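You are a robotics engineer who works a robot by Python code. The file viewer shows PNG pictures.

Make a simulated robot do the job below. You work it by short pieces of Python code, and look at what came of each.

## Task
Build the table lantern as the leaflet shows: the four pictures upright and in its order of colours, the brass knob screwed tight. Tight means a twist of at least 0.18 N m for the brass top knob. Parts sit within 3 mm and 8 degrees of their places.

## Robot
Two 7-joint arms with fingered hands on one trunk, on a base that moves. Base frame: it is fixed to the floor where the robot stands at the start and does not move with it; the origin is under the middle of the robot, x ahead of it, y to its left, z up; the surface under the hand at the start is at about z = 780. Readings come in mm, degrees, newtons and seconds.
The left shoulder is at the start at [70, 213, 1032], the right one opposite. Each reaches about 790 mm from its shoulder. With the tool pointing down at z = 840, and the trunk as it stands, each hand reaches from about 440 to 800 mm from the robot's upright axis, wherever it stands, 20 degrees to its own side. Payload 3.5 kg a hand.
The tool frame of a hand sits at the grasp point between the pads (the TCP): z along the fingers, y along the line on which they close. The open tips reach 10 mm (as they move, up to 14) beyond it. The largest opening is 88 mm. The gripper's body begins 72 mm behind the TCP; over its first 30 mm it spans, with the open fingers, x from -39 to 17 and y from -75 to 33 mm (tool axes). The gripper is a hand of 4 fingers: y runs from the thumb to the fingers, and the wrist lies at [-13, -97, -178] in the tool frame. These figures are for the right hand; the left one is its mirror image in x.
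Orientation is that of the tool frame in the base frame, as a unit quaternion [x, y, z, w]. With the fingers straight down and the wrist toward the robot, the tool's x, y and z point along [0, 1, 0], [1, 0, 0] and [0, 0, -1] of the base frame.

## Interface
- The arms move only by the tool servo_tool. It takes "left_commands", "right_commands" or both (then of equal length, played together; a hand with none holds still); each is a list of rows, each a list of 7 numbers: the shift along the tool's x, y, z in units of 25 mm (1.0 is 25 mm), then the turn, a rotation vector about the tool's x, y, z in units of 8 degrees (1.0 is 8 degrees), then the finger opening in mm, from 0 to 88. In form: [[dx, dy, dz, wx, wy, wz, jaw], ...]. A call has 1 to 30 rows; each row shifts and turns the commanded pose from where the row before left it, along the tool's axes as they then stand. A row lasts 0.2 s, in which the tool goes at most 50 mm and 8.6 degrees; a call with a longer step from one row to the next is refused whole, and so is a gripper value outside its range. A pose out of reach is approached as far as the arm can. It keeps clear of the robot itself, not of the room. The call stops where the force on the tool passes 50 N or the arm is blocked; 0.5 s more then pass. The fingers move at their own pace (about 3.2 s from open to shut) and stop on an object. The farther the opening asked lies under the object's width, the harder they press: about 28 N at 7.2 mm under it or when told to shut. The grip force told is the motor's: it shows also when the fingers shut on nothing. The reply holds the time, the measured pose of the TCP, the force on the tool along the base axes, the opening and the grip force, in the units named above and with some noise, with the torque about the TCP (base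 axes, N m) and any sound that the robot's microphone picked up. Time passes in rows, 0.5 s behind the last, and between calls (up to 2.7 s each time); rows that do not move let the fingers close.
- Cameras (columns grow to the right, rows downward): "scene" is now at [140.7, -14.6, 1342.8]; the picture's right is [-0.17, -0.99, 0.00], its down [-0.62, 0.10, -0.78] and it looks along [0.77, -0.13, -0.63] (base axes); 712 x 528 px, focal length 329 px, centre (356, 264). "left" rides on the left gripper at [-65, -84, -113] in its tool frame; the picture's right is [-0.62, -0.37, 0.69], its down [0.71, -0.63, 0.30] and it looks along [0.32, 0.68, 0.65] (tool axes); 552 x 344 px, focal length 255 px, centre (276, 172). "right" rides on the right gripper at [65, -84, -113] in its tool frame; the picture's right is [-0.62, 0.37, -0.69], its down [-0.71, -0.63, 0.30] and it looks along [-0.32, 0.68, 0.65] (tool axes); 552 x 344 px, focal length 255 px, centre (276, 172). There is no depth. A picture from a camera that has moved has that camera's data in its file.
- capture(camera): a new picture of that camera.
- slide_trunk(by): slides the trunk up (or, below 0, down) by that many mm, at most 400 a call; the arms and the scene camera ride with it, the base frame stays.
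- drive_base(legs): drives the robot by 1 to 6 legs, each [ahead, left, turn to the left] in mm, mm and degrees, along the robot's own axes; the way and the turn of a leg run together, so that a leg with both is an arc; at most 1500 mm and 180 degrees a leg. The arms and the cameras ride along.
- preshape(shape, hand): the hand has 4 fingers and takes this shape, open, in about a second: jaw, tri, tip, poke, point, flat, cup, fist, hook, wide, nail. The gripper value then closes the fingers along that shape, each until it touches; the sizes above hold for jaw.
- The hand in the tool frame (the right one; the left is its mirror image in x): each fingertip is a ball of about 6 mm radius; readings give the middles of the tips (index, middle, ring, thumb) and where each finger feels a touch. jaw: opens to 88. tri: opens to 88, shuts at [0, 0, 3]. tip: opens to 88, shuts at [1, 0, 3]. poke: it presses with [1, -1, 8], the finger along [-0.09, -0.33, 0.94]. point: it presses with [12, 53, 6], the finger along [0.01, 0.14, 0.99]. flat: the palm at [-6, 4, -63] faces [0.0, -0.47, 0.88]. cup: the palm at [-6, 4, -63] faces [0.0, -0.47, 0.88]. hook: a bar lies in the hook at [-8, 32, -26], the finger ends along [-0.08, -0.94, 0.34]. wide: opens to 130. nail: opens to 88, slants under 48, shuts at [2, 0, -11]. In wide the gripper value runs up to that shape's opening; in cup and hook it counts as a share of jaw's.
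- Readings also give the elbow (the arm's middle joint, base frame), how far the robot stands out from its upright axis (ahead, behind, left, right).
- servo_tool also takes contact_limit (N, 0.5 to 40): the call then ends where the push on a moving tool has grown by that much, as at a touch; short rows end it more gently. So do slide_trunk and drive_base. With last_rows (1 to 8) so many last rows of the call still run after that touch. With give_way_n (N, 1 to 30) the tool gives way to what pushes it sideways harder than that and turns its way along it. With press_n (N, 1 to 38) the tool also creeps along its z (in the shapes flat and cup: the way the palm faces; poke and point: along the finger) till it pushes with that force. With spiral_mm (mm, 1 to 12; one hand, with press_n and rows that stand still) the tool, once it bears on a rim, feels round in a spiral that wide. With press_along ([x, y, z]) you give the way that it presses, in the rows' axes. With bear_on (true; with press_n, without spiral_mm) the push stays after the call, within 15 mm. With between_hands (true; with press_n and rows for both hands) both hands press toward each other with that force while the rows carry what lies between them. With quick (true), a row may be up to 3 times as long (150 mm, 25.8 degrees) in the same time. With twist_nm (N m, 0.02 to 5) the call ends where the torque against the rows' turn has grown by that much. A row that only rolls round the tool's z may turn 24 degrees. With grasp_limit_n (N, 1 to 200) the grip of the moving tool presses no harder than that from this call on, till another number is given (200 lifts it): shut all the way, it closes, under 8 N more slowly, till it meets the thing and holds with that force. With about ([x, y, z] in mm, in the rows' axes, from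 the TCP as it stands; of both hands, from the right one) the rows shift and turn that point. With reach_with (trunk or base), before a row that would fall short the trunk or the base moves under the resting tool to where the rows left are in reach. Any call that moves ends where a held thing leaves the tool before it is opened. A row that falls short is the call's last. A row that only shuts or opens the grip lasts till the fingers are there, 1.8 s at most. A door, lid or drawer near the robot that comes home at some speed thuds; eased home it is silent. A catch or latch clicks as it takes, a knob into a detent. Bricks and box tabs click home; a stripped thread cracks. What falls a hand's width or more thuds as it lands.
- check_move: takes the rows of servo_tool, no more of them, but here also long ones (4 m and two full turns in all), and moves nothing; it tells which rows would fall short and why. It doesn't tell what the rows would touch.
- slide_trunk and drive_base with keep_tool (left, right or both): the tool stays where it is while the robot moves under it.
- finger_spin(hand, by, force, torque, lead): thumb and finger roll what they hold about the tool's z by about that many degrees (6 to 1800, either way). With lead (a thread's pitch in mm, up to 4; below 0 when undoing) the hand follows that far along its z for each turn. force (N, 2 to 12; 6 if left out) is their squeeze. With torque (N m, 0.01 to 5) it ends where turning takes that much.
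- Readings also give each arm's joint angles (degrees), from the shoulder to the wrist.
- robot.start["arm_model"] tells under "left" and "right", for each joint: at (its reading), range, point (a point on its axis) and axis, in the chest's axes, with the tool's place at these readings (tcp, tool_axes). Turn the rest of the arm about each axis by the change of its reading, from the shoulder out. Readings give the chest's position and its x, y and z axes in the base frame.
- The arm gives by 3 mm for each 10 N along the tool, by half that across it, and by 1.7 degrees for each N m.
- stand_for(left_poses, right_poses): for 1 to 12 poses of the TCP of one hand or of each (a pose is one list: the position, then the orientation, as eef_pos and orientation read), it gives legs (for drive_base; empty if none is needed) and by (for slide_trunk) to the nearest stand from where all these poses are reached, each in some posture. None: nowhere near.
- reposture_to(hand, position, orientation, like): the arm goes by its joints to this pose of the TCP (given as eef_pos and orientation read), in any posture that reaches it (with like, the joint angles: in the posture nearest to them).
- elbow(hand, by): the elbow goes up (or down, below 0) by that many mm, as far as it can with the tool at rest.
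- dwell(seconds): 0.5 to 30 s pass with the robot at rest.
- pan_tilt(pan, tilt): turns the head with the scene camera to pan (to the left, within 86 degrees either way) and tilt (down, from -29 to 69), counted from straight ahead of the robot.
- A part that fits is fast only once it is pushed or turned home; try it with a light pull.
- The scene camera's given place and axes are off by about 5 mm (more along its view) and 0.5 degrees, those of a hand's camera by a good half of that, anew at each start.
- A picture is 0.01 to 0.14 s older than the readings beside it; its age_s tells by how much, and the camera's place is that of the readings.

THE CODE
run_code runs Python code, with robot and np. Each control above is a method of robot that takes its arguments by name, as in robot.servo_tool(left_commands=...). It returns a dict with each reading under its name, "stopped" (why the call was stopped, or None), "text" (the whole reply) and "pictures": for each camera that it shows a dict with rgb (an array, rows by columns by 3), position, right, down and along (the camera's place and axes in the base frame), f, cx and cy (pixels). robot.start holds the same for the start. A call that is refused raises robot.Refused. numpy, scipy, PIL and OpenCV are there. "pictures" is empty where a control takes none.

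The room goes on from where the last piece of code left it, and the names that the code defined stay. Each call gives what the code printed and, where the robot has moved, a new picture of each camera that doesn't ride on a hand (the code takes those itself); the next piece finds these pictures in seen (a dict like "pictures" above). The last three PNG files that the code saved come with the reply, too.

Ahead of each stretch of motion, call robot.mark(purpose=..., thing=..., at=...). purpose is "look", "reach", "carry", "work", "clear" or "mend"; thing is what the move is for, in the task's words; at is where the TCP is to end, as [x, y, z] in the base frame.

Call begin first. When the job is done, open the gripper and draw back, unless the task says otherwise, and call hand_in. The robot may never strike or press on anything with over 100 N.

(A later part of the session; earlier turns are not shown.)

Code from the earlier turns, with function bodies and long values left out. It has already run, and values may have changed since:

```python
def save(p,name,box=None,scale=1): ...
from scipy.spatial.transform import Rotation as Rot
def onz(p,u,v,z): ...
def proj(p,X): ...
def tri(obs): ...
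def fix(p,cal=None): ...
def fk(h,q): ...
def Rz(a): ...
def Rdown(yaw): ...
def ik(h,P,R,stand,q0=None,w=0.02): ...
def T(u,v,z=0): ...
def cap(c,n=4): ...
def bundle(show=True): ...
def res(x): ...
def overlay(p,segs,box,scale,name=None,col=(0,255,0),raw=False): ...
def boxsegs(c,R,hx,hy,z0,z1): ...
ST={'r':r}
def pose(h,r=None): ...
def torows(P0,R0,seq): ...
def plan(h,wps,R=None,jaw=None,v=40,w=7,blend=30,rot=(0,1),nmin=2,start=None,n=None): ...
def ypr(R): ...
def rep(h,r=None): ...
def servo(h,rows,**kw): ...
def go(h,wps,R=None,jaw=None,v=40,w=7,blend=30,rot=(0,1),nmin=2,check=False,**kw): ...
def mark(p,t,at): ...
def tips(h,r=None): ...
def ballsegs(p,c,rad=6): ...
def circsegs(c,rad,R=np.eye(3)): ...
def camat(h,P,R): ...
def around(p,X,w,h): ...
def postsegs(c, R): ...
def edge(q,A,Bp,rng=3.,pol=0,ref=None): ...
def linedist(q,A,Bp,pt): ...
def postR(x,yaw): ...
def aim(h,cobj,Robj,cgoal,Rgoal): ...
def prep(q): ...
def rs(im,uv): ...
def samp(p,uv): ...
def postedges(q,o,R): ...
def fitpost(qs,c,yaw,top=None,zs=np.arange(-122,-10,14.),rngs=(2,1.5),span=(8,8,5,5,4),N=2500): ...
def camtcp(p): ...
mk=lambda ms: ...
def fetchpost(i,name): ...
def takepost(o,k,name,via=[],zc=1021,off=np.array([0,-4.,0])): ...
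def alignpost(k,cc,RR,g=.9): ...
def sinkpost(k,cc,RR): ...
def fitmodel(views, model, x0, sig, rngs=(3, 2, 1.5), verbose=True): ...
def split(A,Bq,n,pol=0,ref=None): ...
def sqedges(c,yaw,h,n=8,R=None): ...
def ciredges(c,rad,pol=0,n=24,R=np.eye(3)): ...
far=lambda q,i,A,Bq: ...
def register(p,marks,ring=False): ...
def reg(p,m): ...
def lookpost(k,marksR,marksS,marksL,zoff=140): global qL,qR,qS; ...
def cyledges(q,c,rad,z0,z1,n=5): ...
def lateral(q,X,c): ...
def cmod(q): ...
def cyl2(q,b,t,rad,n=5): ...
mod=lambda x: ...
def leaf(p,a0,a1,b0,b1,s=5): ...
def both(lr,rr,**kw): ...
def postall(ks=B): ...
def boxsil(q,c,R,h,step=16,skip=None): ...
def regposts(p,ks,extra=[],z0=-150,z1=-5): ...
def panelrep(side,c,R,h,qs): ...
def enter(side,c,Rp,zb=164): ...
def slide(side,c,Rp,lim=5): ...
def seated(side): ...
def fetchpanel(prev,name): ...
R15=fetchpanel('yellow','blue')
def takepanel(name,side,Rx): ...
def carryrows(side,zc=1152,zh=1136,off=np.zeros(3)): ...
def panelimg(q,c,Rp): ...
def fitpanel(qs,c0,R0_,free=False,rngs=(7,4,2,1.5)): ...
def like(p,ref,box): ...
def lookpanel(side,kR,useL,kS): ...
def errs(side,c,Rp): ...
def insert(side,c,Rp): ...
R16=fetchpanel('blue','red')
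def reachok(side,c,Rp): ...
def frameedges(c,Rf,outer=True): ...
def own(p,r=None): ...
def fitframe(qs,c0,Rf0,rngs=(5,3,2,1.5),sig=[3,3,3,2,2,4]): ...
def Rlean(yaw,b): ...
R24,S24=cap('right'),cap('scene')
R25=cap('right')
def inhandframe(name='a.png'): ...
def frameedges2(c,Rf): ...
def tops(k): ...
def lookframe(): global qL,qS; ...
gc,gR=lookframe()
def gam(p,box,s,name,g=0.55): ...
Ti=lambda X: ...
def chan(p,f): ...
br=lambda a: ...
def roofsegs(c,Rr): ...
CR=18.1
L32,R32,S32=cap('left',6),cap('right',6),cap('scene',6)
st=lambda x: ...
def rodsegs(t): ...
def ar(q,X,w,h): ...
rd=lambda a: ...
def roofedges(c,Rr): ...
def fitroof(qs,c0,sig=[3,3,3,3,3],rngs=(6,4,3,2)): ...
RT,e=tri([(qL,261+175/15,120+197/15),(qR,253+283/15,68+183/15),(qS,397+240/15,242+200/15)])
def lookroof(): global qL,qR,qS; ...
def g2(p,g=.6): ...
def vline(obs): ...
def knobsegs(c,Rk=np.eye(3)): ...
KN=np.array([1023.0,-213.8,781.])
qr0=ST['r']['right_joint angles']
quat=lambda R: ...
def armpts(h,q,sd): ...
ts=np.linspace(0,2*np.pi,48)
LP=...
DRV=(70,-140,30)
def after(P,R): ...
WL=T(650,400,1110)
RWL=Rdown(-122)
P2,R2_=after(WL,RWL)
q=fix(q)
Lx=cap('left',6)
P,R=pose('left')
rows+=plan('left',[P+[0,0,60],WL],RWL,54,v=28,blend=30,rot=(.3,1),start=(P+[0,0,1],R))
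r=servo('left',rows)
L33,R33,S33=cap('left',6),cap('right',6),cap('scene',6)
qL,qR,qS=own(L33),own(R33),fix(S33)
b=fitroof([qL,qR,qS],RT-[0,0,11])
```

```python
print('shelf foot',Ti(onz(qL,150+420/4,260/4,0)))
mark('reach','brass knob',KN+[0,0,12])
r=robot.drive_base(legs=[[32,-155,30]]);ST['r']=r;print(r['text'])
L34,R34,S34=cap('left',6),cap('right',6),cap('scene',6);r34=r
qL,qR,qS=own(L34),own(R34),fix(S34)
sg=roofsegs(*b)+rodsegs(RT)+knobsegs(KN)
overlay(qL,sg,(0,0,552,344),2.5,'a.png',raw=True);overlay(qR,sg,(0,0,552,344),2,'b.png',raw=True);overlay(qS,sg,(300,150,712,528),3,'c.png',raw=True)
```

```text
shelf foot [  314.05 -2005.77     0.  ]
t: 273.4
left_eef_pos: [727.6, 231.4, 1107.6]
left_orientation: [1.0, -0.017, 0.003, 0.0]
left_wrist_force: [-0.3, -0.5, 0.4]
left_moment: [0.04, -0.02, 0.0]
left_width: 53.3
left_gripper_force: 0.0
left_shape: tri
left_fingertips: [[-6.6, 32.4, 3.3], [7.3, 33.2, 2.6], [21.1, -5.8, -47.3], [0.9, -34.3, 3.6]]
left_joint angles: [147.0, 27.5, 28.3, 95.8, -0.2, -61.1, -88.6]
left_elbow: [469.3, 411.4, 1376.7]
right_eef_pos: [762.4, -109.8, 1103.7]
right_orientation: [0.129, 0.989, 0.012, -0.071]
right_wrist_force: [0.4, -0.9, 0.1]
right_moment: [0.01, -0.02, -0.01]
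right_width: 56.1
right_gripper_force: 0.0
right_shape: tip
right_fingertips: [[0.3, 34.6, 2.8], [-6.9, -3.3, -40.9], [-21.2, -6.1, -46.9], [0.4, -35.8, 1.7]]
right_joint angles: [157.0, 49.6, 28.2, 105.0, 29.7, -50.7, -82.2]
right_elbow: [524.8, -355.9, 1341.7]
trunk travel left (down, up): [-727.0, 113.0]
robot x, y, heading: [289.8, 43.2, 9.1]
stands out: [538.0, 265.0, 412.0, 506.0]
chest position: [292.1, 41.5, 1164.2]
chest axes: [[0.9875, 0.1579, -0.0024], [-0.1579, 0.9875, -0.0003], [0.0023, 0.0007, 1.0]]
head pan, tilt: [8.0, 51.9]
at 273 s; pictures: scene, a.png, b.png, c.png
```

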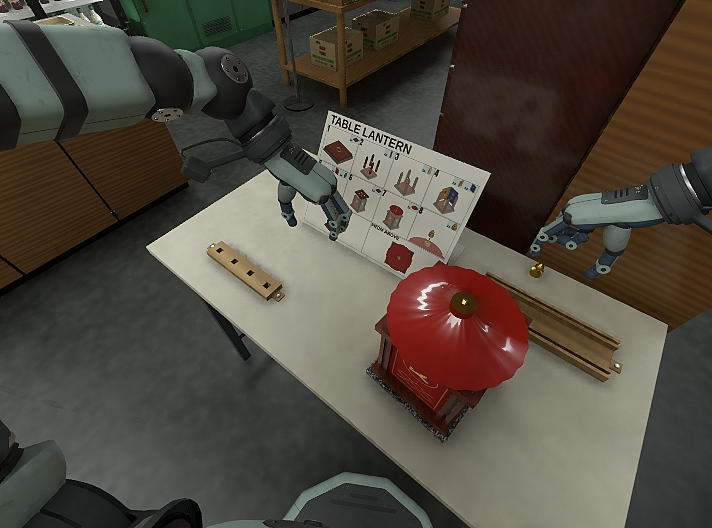

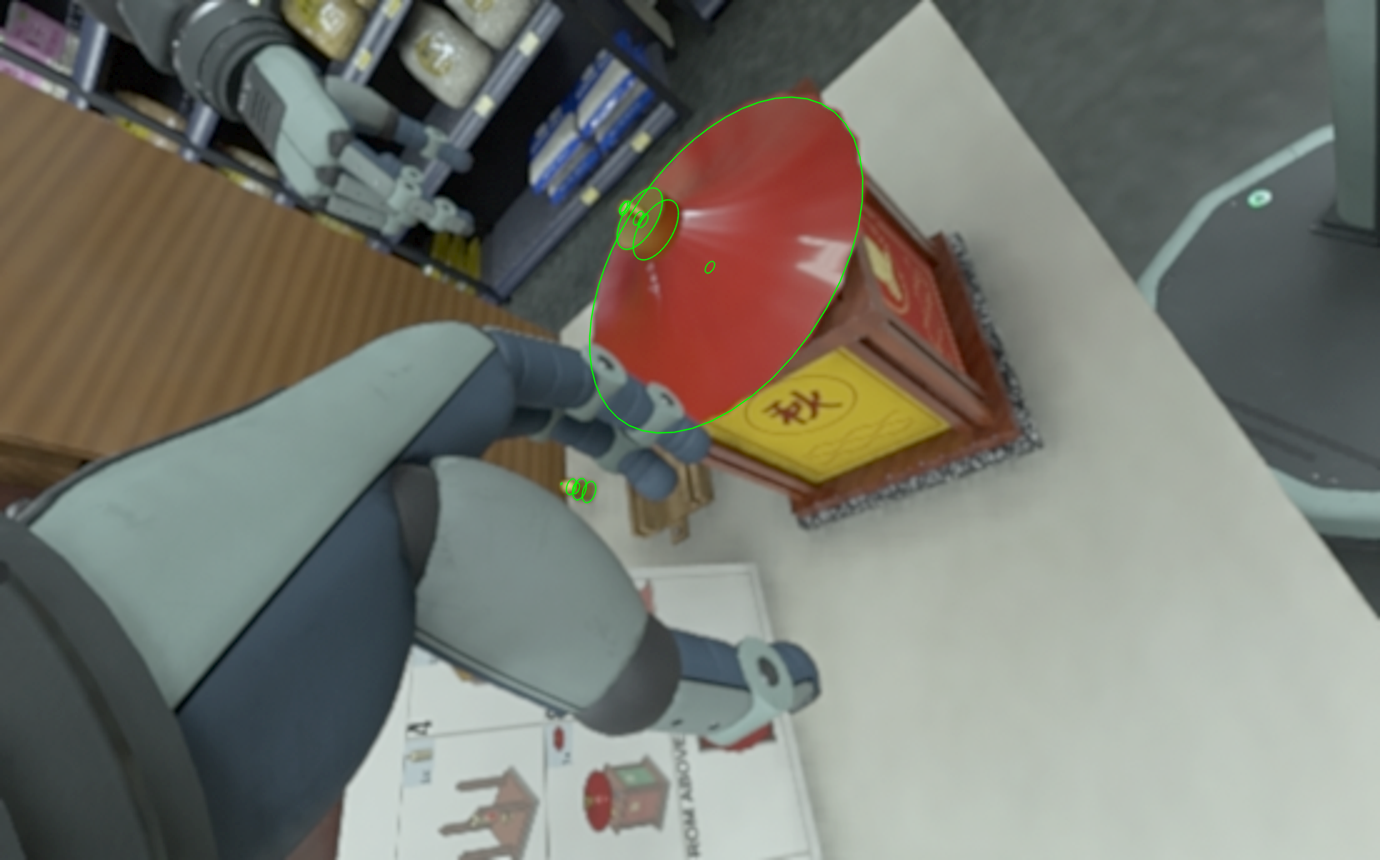

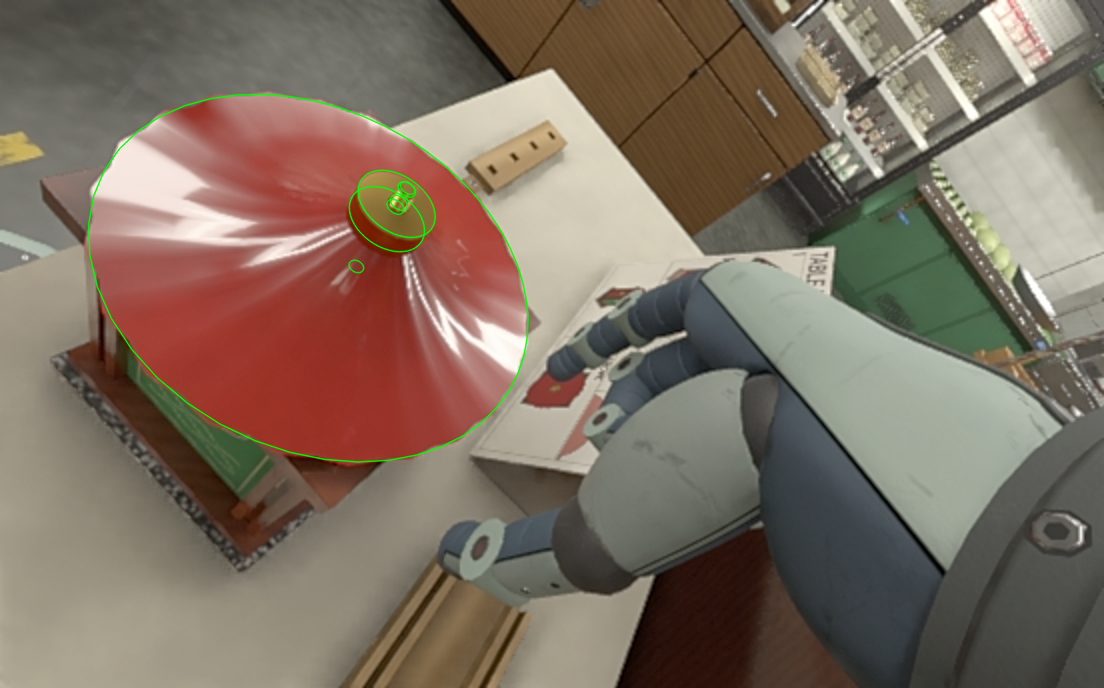

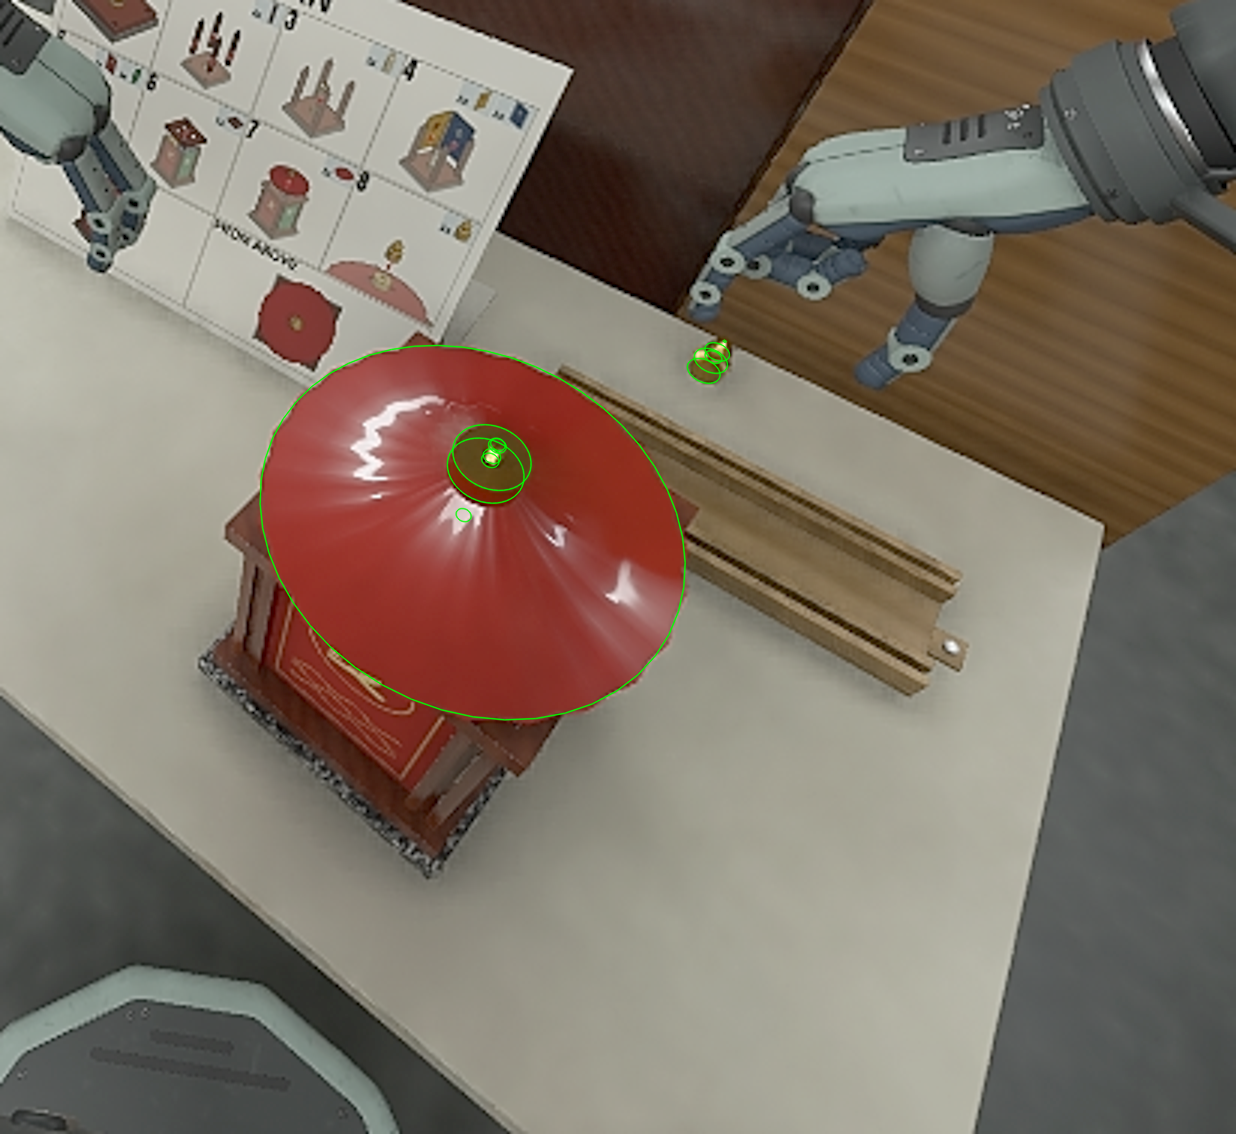

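```python
STAND=(290.5,42.5,9.1,1164);qL34,qS34,qR34=qL,qS,qR
RK=Rdown(-5);H=KN+[0,0,58]
wp=[T(930,162,1040),KN+[0,0,115],H]
rows=plan('right',wp[:-1]+[KN+[0,0,12]],RK,46,v=34,blend=70,rot=(0,.75))
c=robot.check_move(right_commands=rows);print(len(rows),c['text'])
if c['text'].startswith('every row'):
    mark('reach','brass knob',KN+[0,0,12])
    ST['r']=robot.preshape(shape='tri',hand='right')
    r=go('right',wp,RK,46,v=34,blend=70,rot=(0,.85));print(r['right_fingertips'],r['right_joint angles'],Ti(r['right_elbow']),r['chest position'])
    L35,R35,S35=cap('left',6),cap('right',6),cap('scene',6);r35=r
    q=own(R35);overlay(q,knobsegs(KN),(0,0,552,344),2,'a.png',raw=True);overlay(q,knobsegs(KN),ar(q,KN+[0,0,18],80,80),11,'b.png',raw=True);save(L35,'c.png',None,2)
```

```text
18 every row is in reach
right fingertips at the last pose, as now bent (base frame): [[1059.0, -217.0, 792.0], [1020.0, -221.0, 835.0], [1016.0, -234.0, 842.0], [988.0, -211.0, 792.0]]
right t 278.1 pos [1023.1 -213.   839.4] yaw/lean [-4.94 -0.4   0.1 ] F [0.0, 0.2, 0.4] M [-0.02, -0.04, -0.02] w 45.4 g 0.0 stopped: None
    right joints allow a turn about the tool's z of : [40.0, -40.0]
[[7.4, 28.6, 3.2], [-6.8, 27.9, 2.7], [-21.7, -6.1, -46.3], [-0.3, -28.9, 3.1]] [97.7, 27.1, 31.6, 50.1, 22.6, -7.6, -31.7] [ 717.31   23.52 1175.6 ] [294.1, 41.0, 1163.5]
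at 278 s; pictures: scene, a.png, b.png, c.png
```

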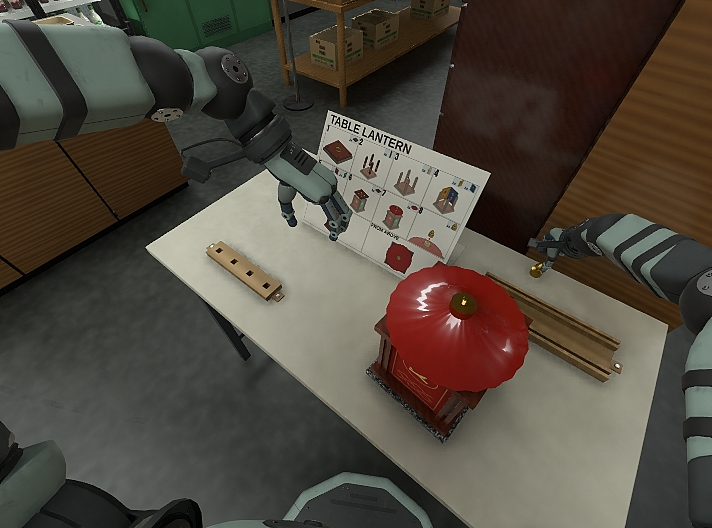

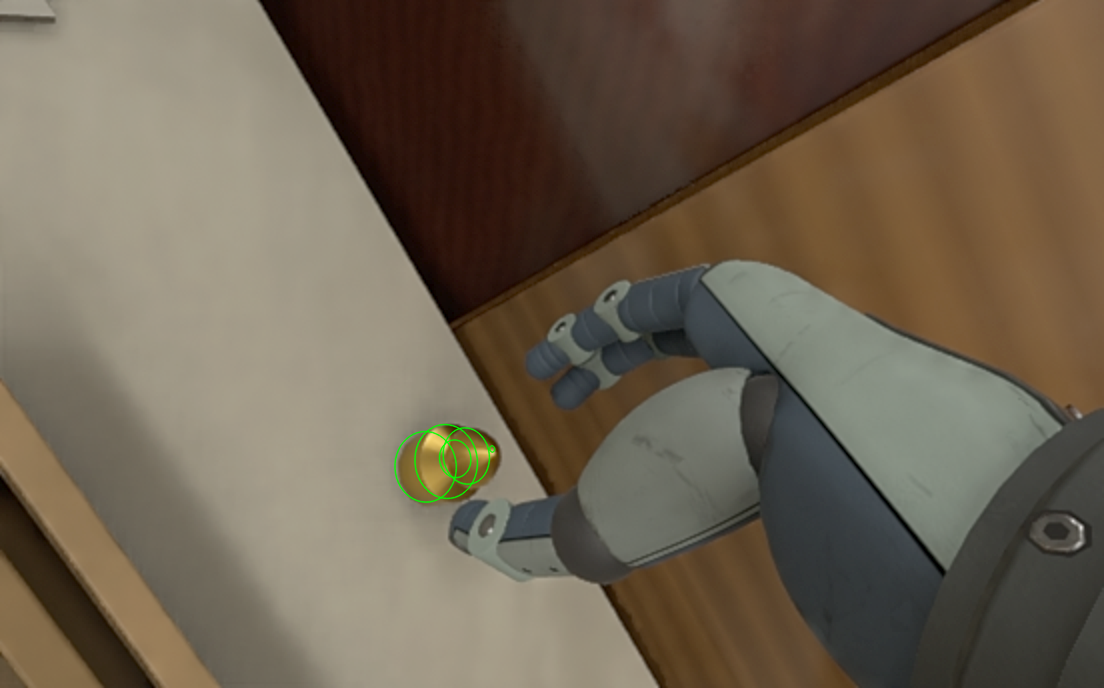

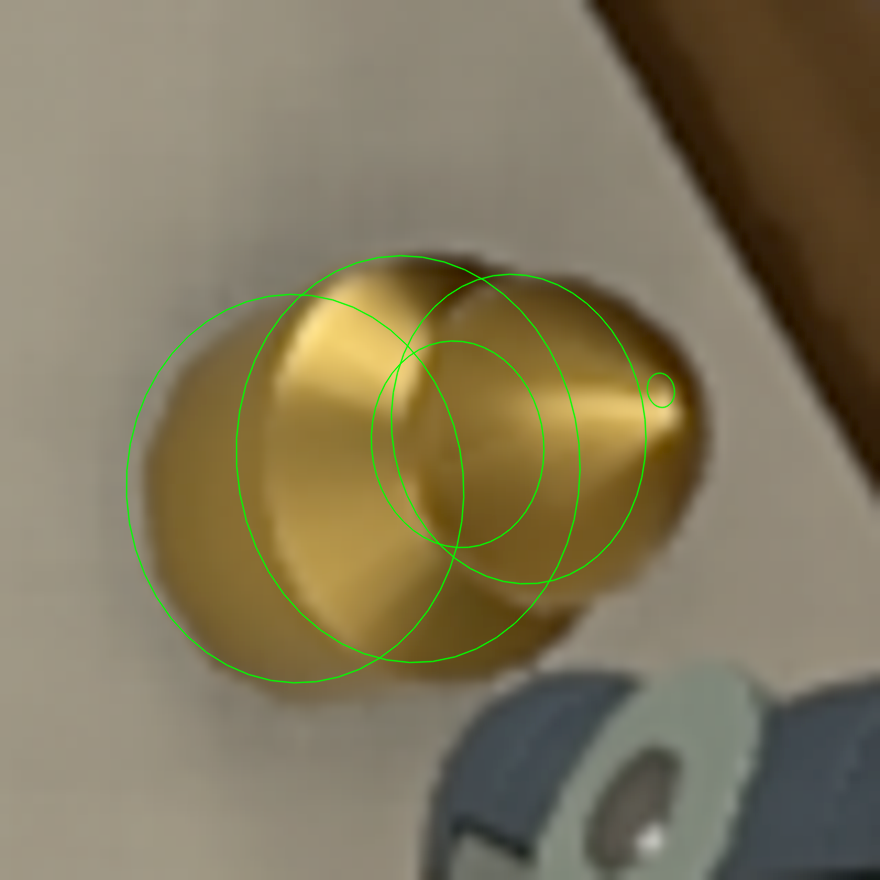

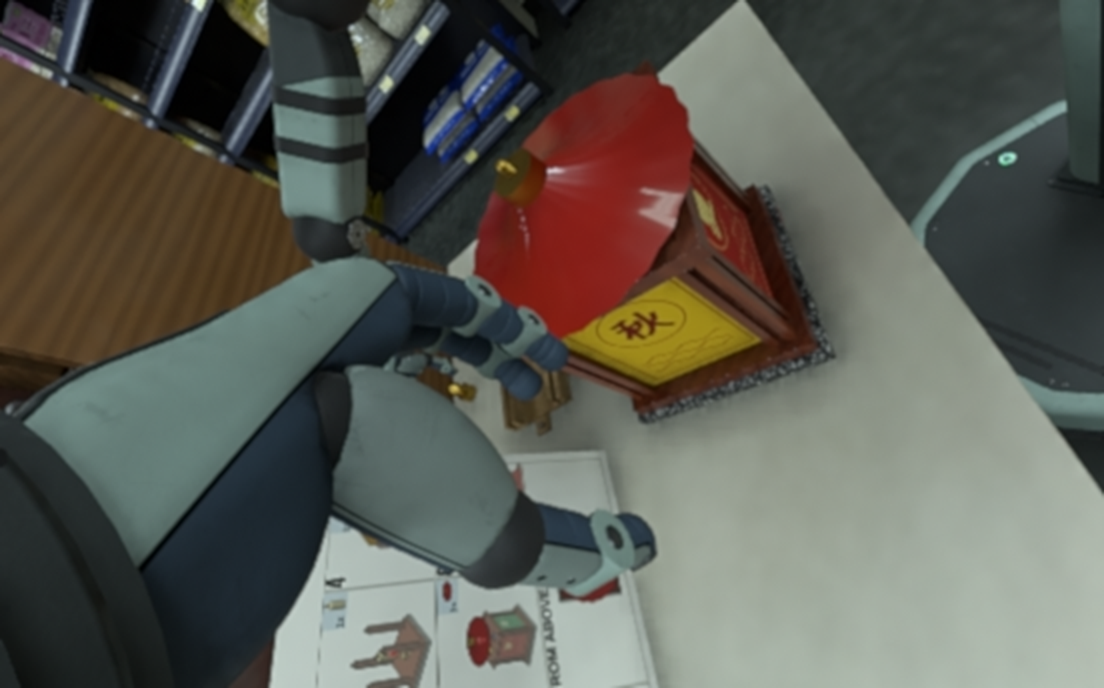

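```python
q=own(R35);bx=ar(q,KN+[0,0,18],80,80)
tip,e=tri([(q,bx[0]+682/11,bx[1]+412/11)]*3+[(fix(R15),177+255/8,160+150/8),(fix(R16),95+(592-352)/8,77+132/8),(fix(R24),362+(958-704)/8,49+125/8),(fix(R25),374+(1315-1056)/8,32+110/8)]);print('tip',tip,e)
def knobedges(c,Rk,cam,r_=13.2,h=14.5):
    E=[];dv=cam-c;dv-=Rk[:,2]*(dv@Rk[:,2]);dv/=np.linalg.norm(dv)
    for (A,Bq,pol,ref) in ciredges(c,r_,R=Rk): E.append((A,Bq,pol,ref))
    for (A,Bq,pol,ref) in ciredges(c+h*Rk[:,2],r_,R=Rk): E.append((A,Bq,pol,ref))
    return E
def kmask(c):
    def m(q,i,A,Bq):
        n=(A+Bq)/2-c;n[2]=0;n/=np.linalg.norm(n);dv=q['position']-c;dv[2]=0;dv/=np.linalg.norm(dv)
        return n@dv>(0.05 if i<24 else -0.5)
    return m
x=fitmodel([(q,kmask(KN))],lambda x:knobedges(x[:3],np.eye(3),q['position'],x[3],x[4]),np.r_[tip[:2],781,13.2,14.5],[3,3,.3,1,1]);print(x)
K1=x[:3];PROF=[(x[3],0),(x[3],x[4]),(9.7,26),(.8,40)]
ims=[overlay(p,knobsegs(K1),ar(p,K1+[0,0,18],w,w),440/w,raw=True) for p,w in ((q,80),(own(L35),44),(fix(S35),44),(fix(R24),44),(fix(R25),44),(fix(R16),44))]
save(np.vstack([np.hstack(ims[:3]),np.hstack(ims[3:])]),'a.png')
```

```text
tip [1022.48 -214.39  821.55] [array([-1.1, -0.9]), array([-1.1, -0.9]), array([-1.1, -0.9]), array([1.1, 1. ]), array([1.1, 0.7]), array([-0.1, -0.8]), array([0.4, 0.3])]
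 fit [1023.54 -215.88  781.02   13.77   14.97] n 25 med px 0.12 sd [0.21 0.19 0.3  0.12 0.27]
[1023.54 -215.88  781.02   13.77   14.97]
at 278 s; pictures: a.png
```

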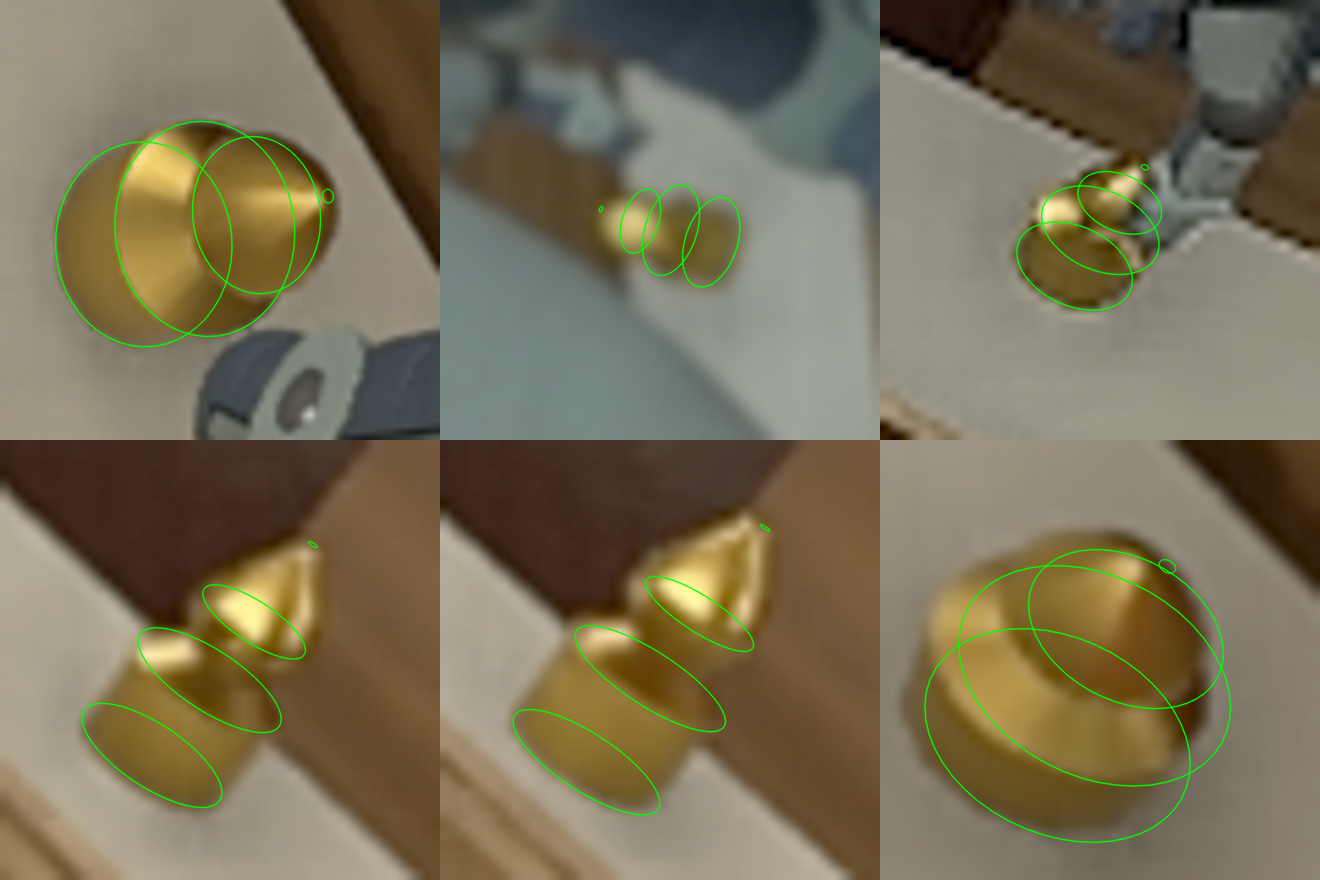

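```python
K1=np.array([1023.1,-215.5,781.7]);KR,KH=13.65,14.9;PROF=[(KR,0),(KR,KH),(9.7,26),(.8,39)]
G=K1+RK@[0,.5,0]+[0,0,11.8]
r=go('right',[G+[0,0,30],G],RK,42,v=5,blend=8,contact_limit=4)
def inknob(c0=None,R0=None,sig=[2,2,1.5,3,3],name='b.png'):
    Rx=cap('right',6);q=own(Rx);P,R=pose('right')
    sg=knobsegs(c0)+sum([ballsegs(q,t,6) for t in tips('right')],[])
    overlay(q,sg,(210,160,330,290),7,name,raw=True);return q
q=inknob(K1)
```

```text
right t 281.4 pos [1023.8 -217.1  794.8] yaw/lean [-5.27  0.31 -0.34] F [-0.6, -0.4, -0.6] M [-0.06, 0.02, 0.05] w 42.1 g 0.0 stopped: None
    right joints allow a turn about the tool's z of : [30.0, -30.0]
at 281 s; pictures: scene, b.png
```

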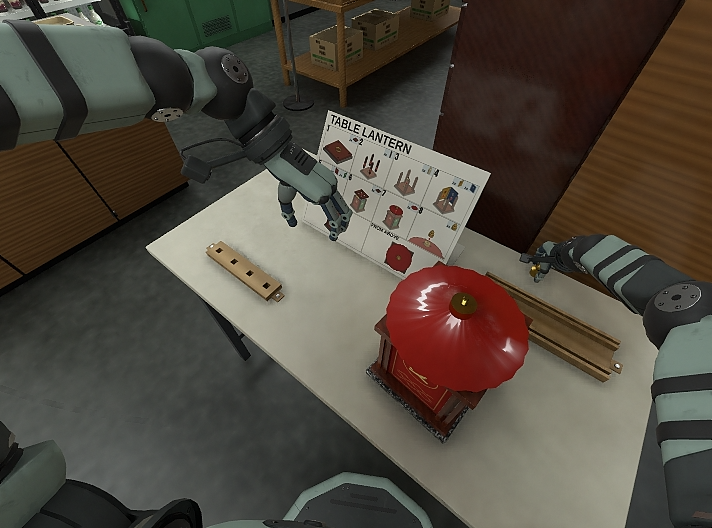

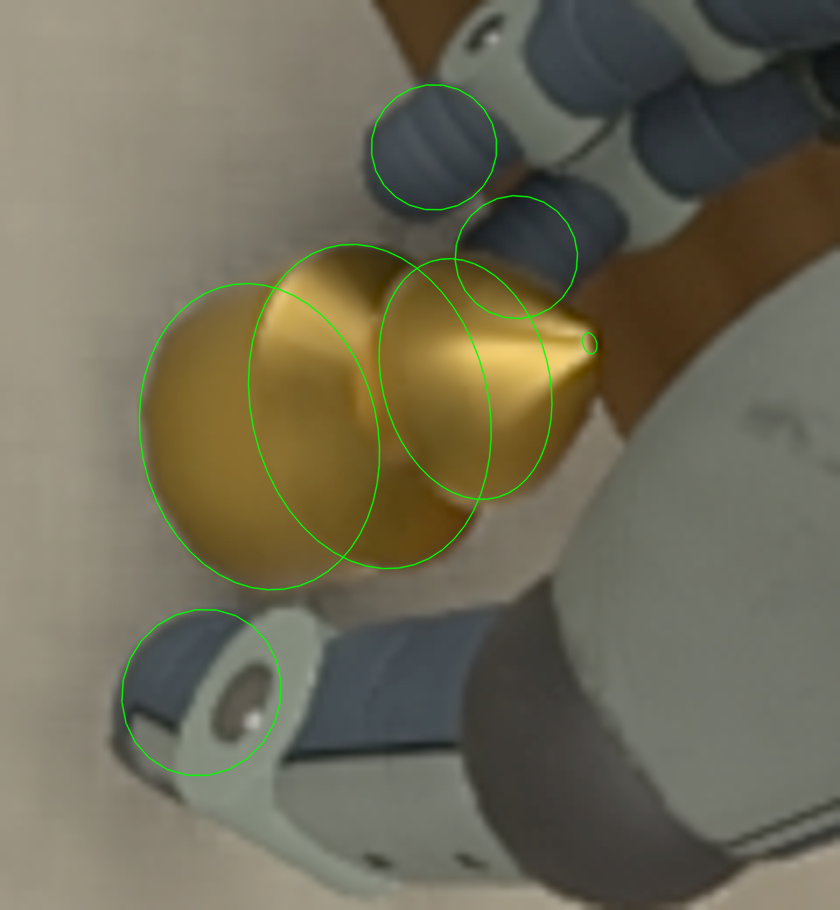

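```python
P,R=pose('right')
rows=torows(P,R,[(P+[-.1,.7,-.7],R,36),(P+[-.2,1.3,-1.4],RK,33)])+[[0,0,0,0,0,0,12]]*3
r=servo('right',rows,grasp_limit_n=10);print(r['right_fingertips'])
q=inknob(K1)
```

```text
right t 283.7 pos [1023.4 -214.7  792.7] yaw/lean [-4.78  0.09  0.24] F [-0.8, -0.2, 0.5] M [0.01, 0.02, -0.02] w 19.9 g 8.9 stopped: None
    left_mean force : [0.07, -0.2, 0.07]
    right_mean force : [0.05, 0.13, 0.2]
    right_touch : [[5.3, 11.6, 3.5], [-6.3, 13.4, 2.9], None, [-0.5, -13.0, 2.0]]
    right joints allow a turn about the tool's z of : [30.0, -30.0]
[[6.8, 14.9, 3.7], [-6.8, 16.4, 2.6], [-21.0, -5.1, -52.8], [0.2, -17.4, 2.4]]
at 284 s; pictures: scene, b.png
```

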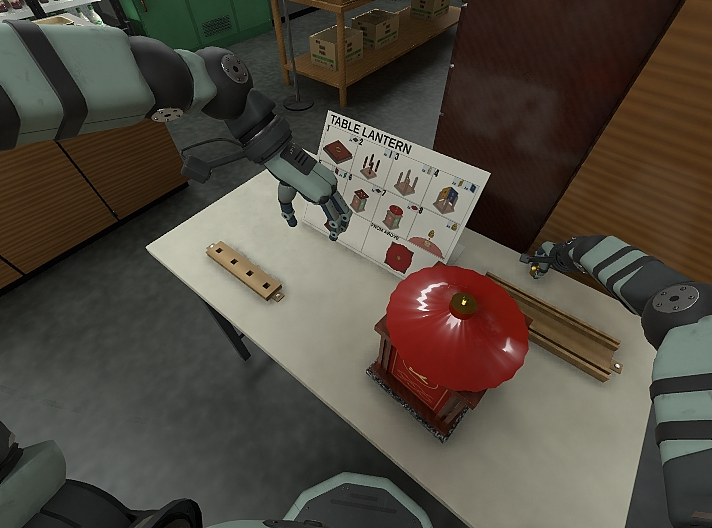

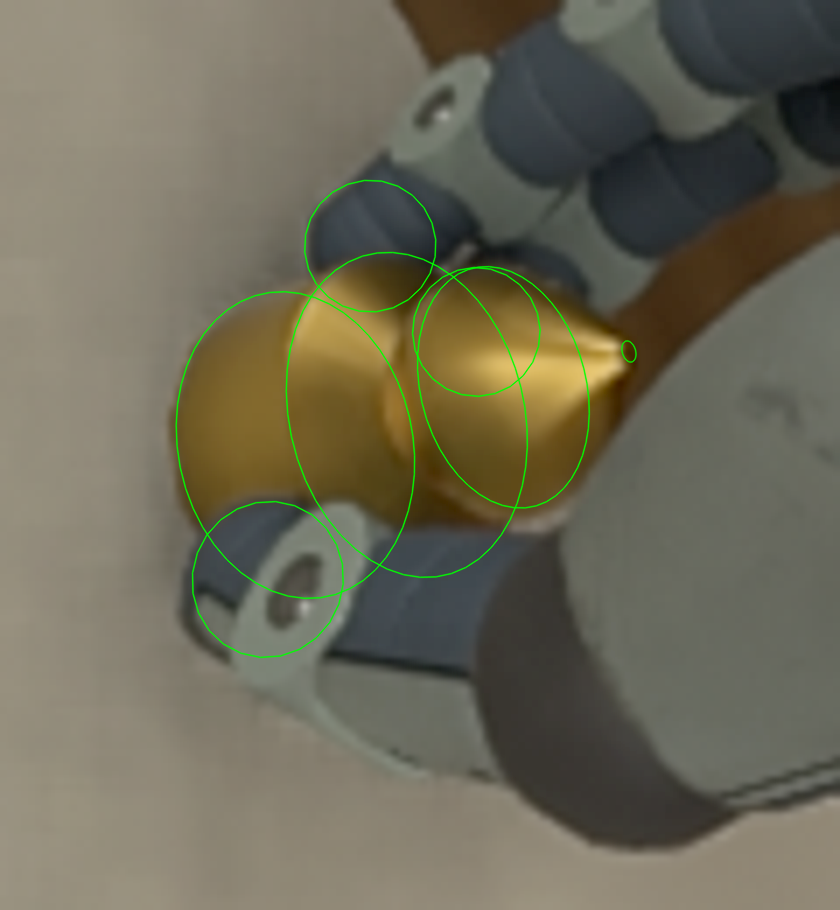

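```python
qK0=q;PK0,RK0=pose('right')
P,R=pose('right');YK=125;RS=Rdown(YK)
H=np.r_[RT[:2],1094.5]+RS@[0,1,0]
wp=[P+[0,0,90],T(880,175,1085),H+Rz(-21)@[70,-25,22],H]
rows=torows(P,R,[(P+[0,0,5],R,12)])+plan('right',wp,RS,12,v=34,w=7.8,blend=70,rot=(.12,1),start=(P+[0,0,5],R))
c=robot.check_move(right_commands=rows);print(len(rows),c['text'])
c2=robot.check_move(right_commands=rows[:]+[[0,0,1,0,0,0,12],[0,0,0,0,0,180/8,12]]) if len(rows)<=28 else None;print(c2 and c2['text'])
```

```text
22 every row is in reach
right fingertips at the last pose, as now bent (base frame): [[685.0, 9.0, 1090.0], [696.0, 19.0, 1091.0], [720.0, 9.0, 1147.0], [709.0, -13.0, 1092.0]]
every row is in reach
right fingertips at the last pose, as now bent (base frame): [[714.0, -8.0, 1065.0], [704.0, -17.0, 1066.0], [680.0, -7.0, 1122.0], [690.0, 15.0, 1067.0]]
at 284 s; pictures: scene
```

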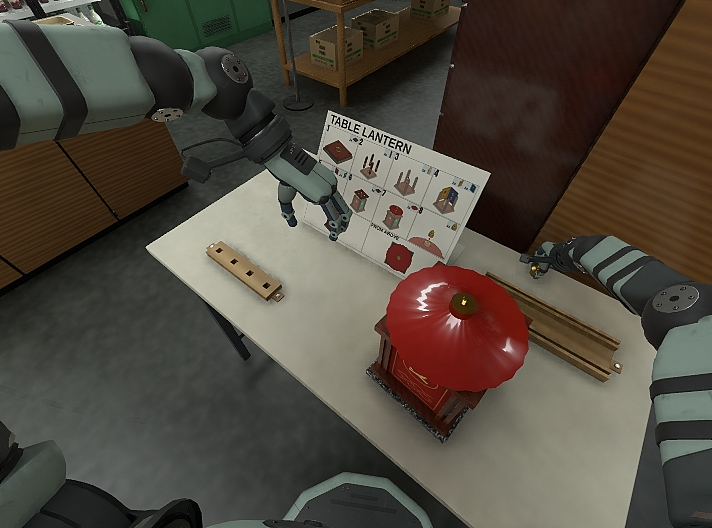

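```python
mark('carry','brass knob',np.r_[RT[:2],1069])
r=servo('right',rows);print(r['right_fingertips'],r['right_joint angles'])
L36,R36,S36=cap('left',8),cap('right',8),cap('scene',8);r36=r
qL,qR,qS=own(L36),own(R36),fix(S36);P,R=pose('right')
kt=RK0.T@(K1-PK0);print(kt)
sg=knobsegs(P+R@kt)+rodsegs(RT)[:-24]+circsegs(RT-[0,0,11.2],CR)
overlay(qR,sg,(170,150,340,290),7,'a.png',raw=True);overlay(qL,sg,ar(qL,RT+[0,0,25],80,80),11,'b.png',raw=True);overlay(qS,sg,ar(qS,RT+[0,0,25],80,80),11,'c.png',raw=True)
```

```text
right t 288.7 pos [ 699.1    1.7 1094.8] yaw/lean [125.02   0.07  -0.22] F [0.3, -0.1, -0.6] M [0.01, -0.01, -0.03] w 19.9 g 9.8 stopped: None
    right_touch : [[4.7, 12.0, 2.9], [-7.4, 12.6, 3.0], None, [-0.9, -11.8, 2.0]]
    right joints allow a turn about the tool's z of : [200.0, -90.0]
[[7.0, 14.7, 2.8], [-7.6, 15.8, 3.3], [-21.2, -3.2, -55.1], [-0.1, -16.0, 1.7]] [149.4, 29.9, 33.4, 107.3, 6.4, -61.9, -100.4]
[-0.87 -0.25 11.  ]
at 289 s; pictures: scene, a.png, b.png, c.png
```

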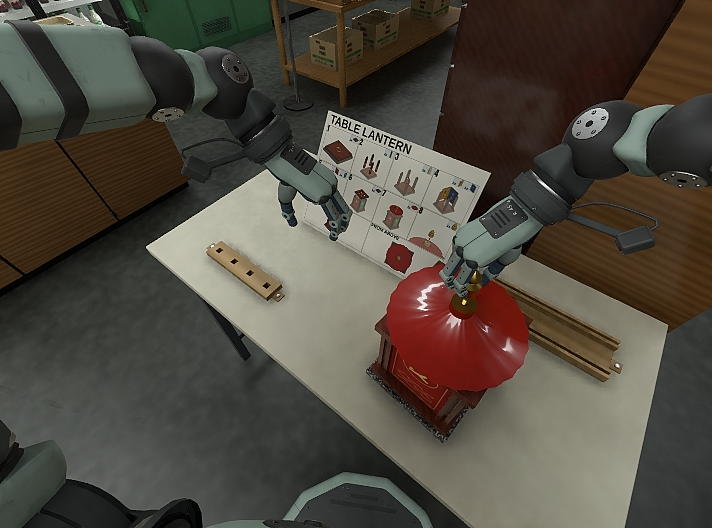

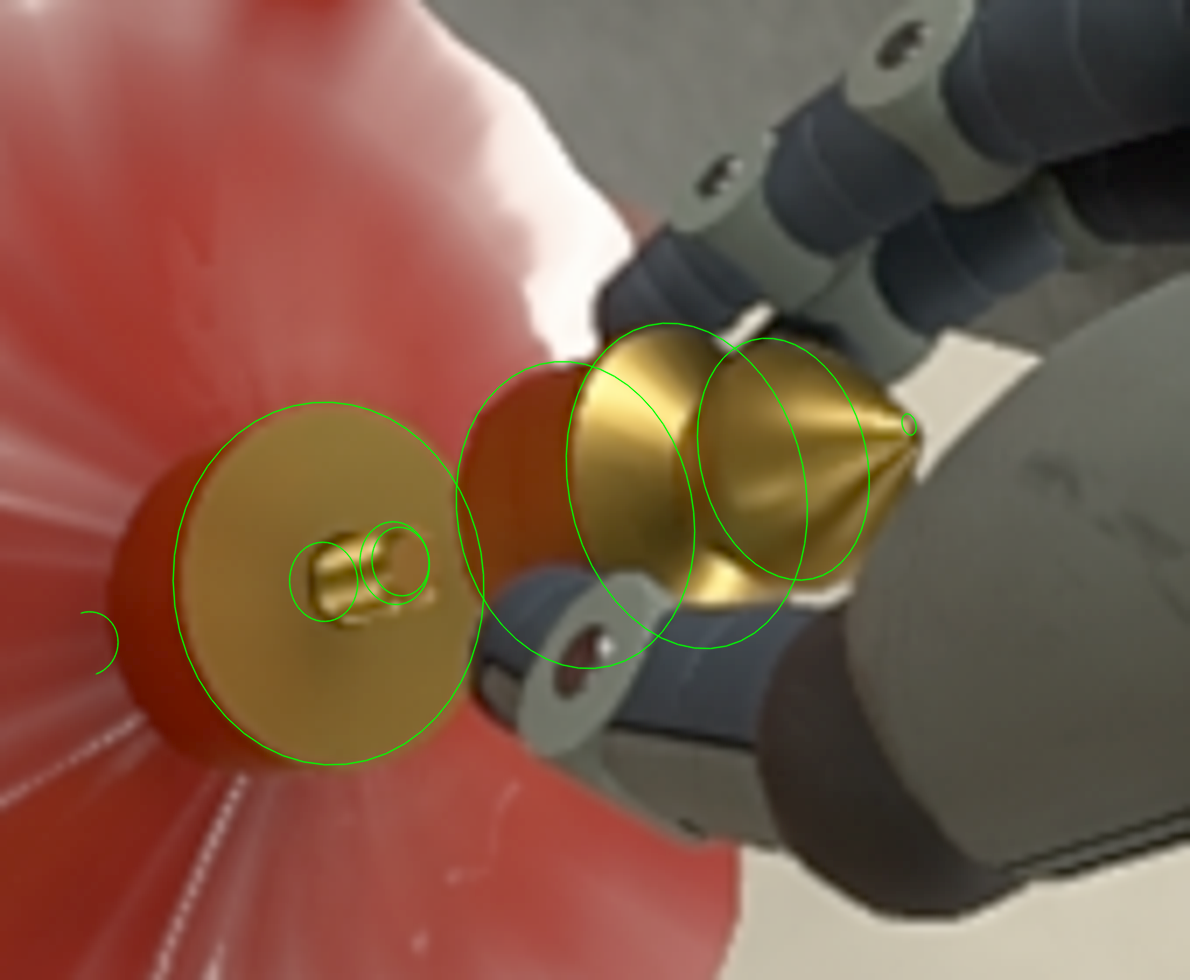

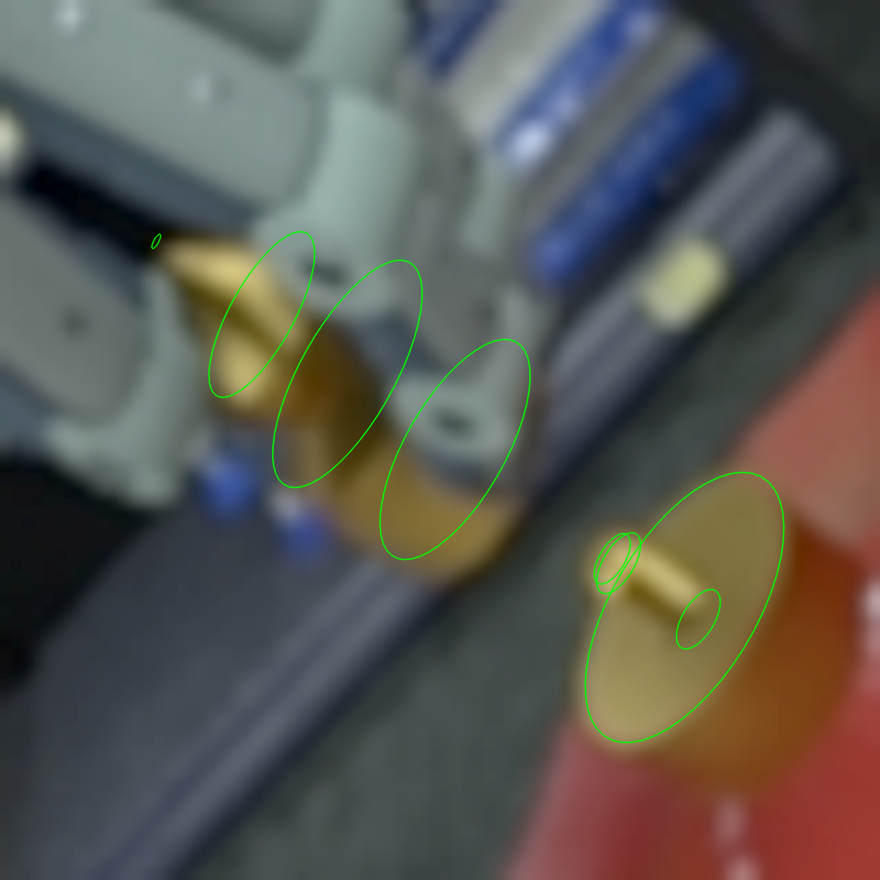

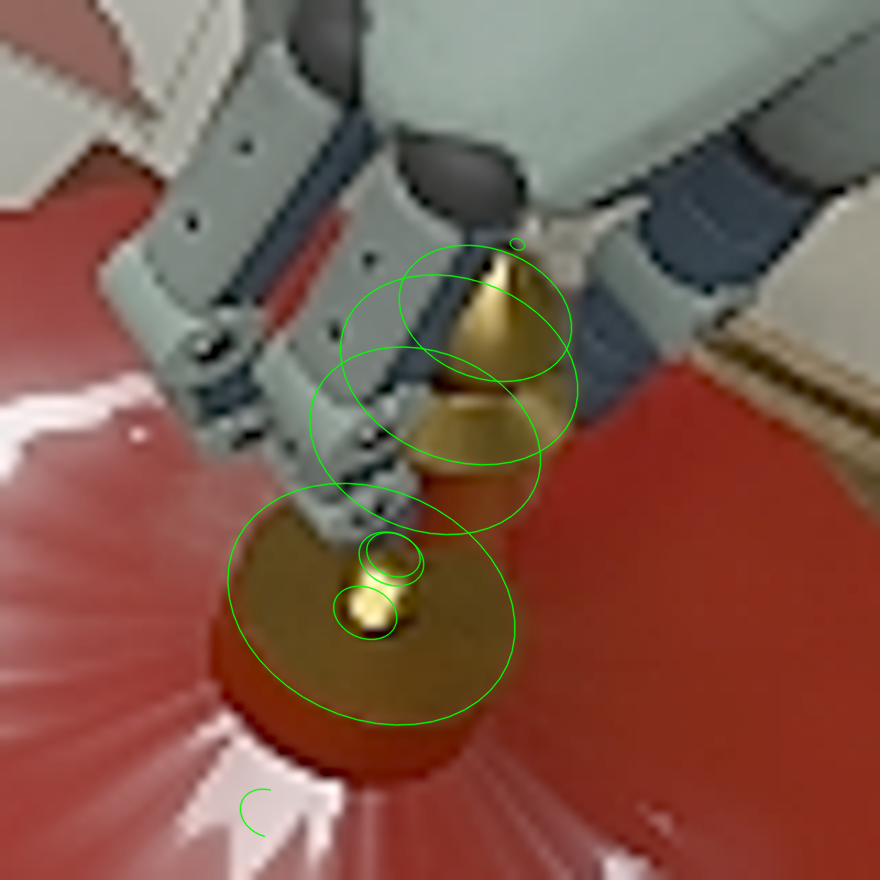

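```python
CC=np.array([700.2,-0.7,1047.6]);RT=CC+[0,0,11.2]
def regcollar(q):
    def qq(x):
        z=dict(qc);z['cx']=q['cx']+x[0];z['cy']=q['cy']+x[1];return z
    qc=prep(chan(q,lambda a:a[...,1]*1.5-a[...,2]*.5))
    x=fitmodel([(qq,None)],lambda x:ciredges(CC,x[2]),np.array([0,0,CR]),[2,2,.5],rngs=(3,2,1.2))
    z=dict(q);z['cx']=q['cx']+x[0];z['cy']=q['cy']+x[1];return z
zL,zR,zS=regcollar(qL),regcollar(qR),regcollar(qS)
k0=P+R@kt
ims=[overlay(z,[],ar(z,RT+[0,0,25],w,w),680/w,raw=True) for z,w in ((zL,68),(zS,68))]
print([ar(z,RT+[0,0,25],w,w) for z,w in ((zL,68),(zS,68))])
save(np.hstack(ims),'a.png')
st=lambda x:(k0+x[:3],Rot.from_rotvec(np.radians([x[3],x[4],0])).as_matrix())
def km2(c,Rk):
    # keep only edges facing the camera and not hidden by a fingertip
    tp=tips('right')[[0,1,3]];_,Rr=pose('right');fin=np.vstack([tp+k*np.array([[0,0,1.]])+np.sign((tp-c)@Rr[:,1])[:,None]*Rr[:,1]*k*.3 for k in (0,5,10,15,20,25,30,40)])
    def m(q,i,A,Bq):
        M=(A+Bq)/2;n=M-c;n[2]=0;n/=np.linalg.norm(n);dv=q['position']-M;dv/=np.linalg.norm(dv);dh=dv*[1,1,0];dh/=np.linalg.norm(dh)
        if n@dh<(0.0 if i<24 else -0.4): return False
        w=fin-M;t=w@dv;dd=np.linalg.norm(w-np.outer(np.maximum(t,0),dv),axis=1)
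        return dd.min()>8.5
    return m
gq=lambda z:chan(z,lambda a:40+a[...,1]*1.6-a[...,2]*1.0)
for vs in ([zR],[zR,zL,zS]):
    x=fitmodel([(gq(z),km2(k0,None)) for z in vs]+[(chan(z,lambda a:a[...,2]*2),km2(k0,None)) for z in vs],lambda x:knobedges(*st(x),zR['position'],KR,KH),np.array([0,0,-1.,0,0]),[2,2,2,1.5,1.5],rngs=(2.5,2,1.5));kc,kR=st(x);print(kc-RT)
sg=knobsegs(kc,kR)+circsegs(RT,3.3)+circsegs(CC,CR)
overlay(zR,sg,(170,150,340,290),7,'b.png',raw=True)
save(np.hstack([overlay(z,sg,ar(z,RT+[0,0,25],w,w),680/w,raw=True) for z,w in ((zL,68),(zS,68))]),'c.png')
```

```text
fit [-0.03  0.02 18.85] n 24 med px 0.12 sd [0.14 0.14 0.17]
 fit [ 1.04  0.22 18.17] n 21 med px 0.08 sd [0.15 0.11 0.07]
 fit [ 0.63  0.25 18.18] n 21 med px 0.1 sd [0.13 0.13 0.13]
[(200, 37, 268, 105), (437, 254, 505, 322)]
 fit [ 0.6  -1.38  0.06 -2.67 -1.49] n 26 med px 0.09 sd [0.18 1.42 2.08 1.02 0.65]
[ 0.37  1.27 25.07]
 fit [ 0.41 -0.23 -1.66 -3.35 -1.09] n 73 med px 0.11 sd [0.24 0.21 0.17 0.63 0.78]
[ 0.18  2.42 23.35]
at 289 s; pictures: a.png, b.png, c.png
```

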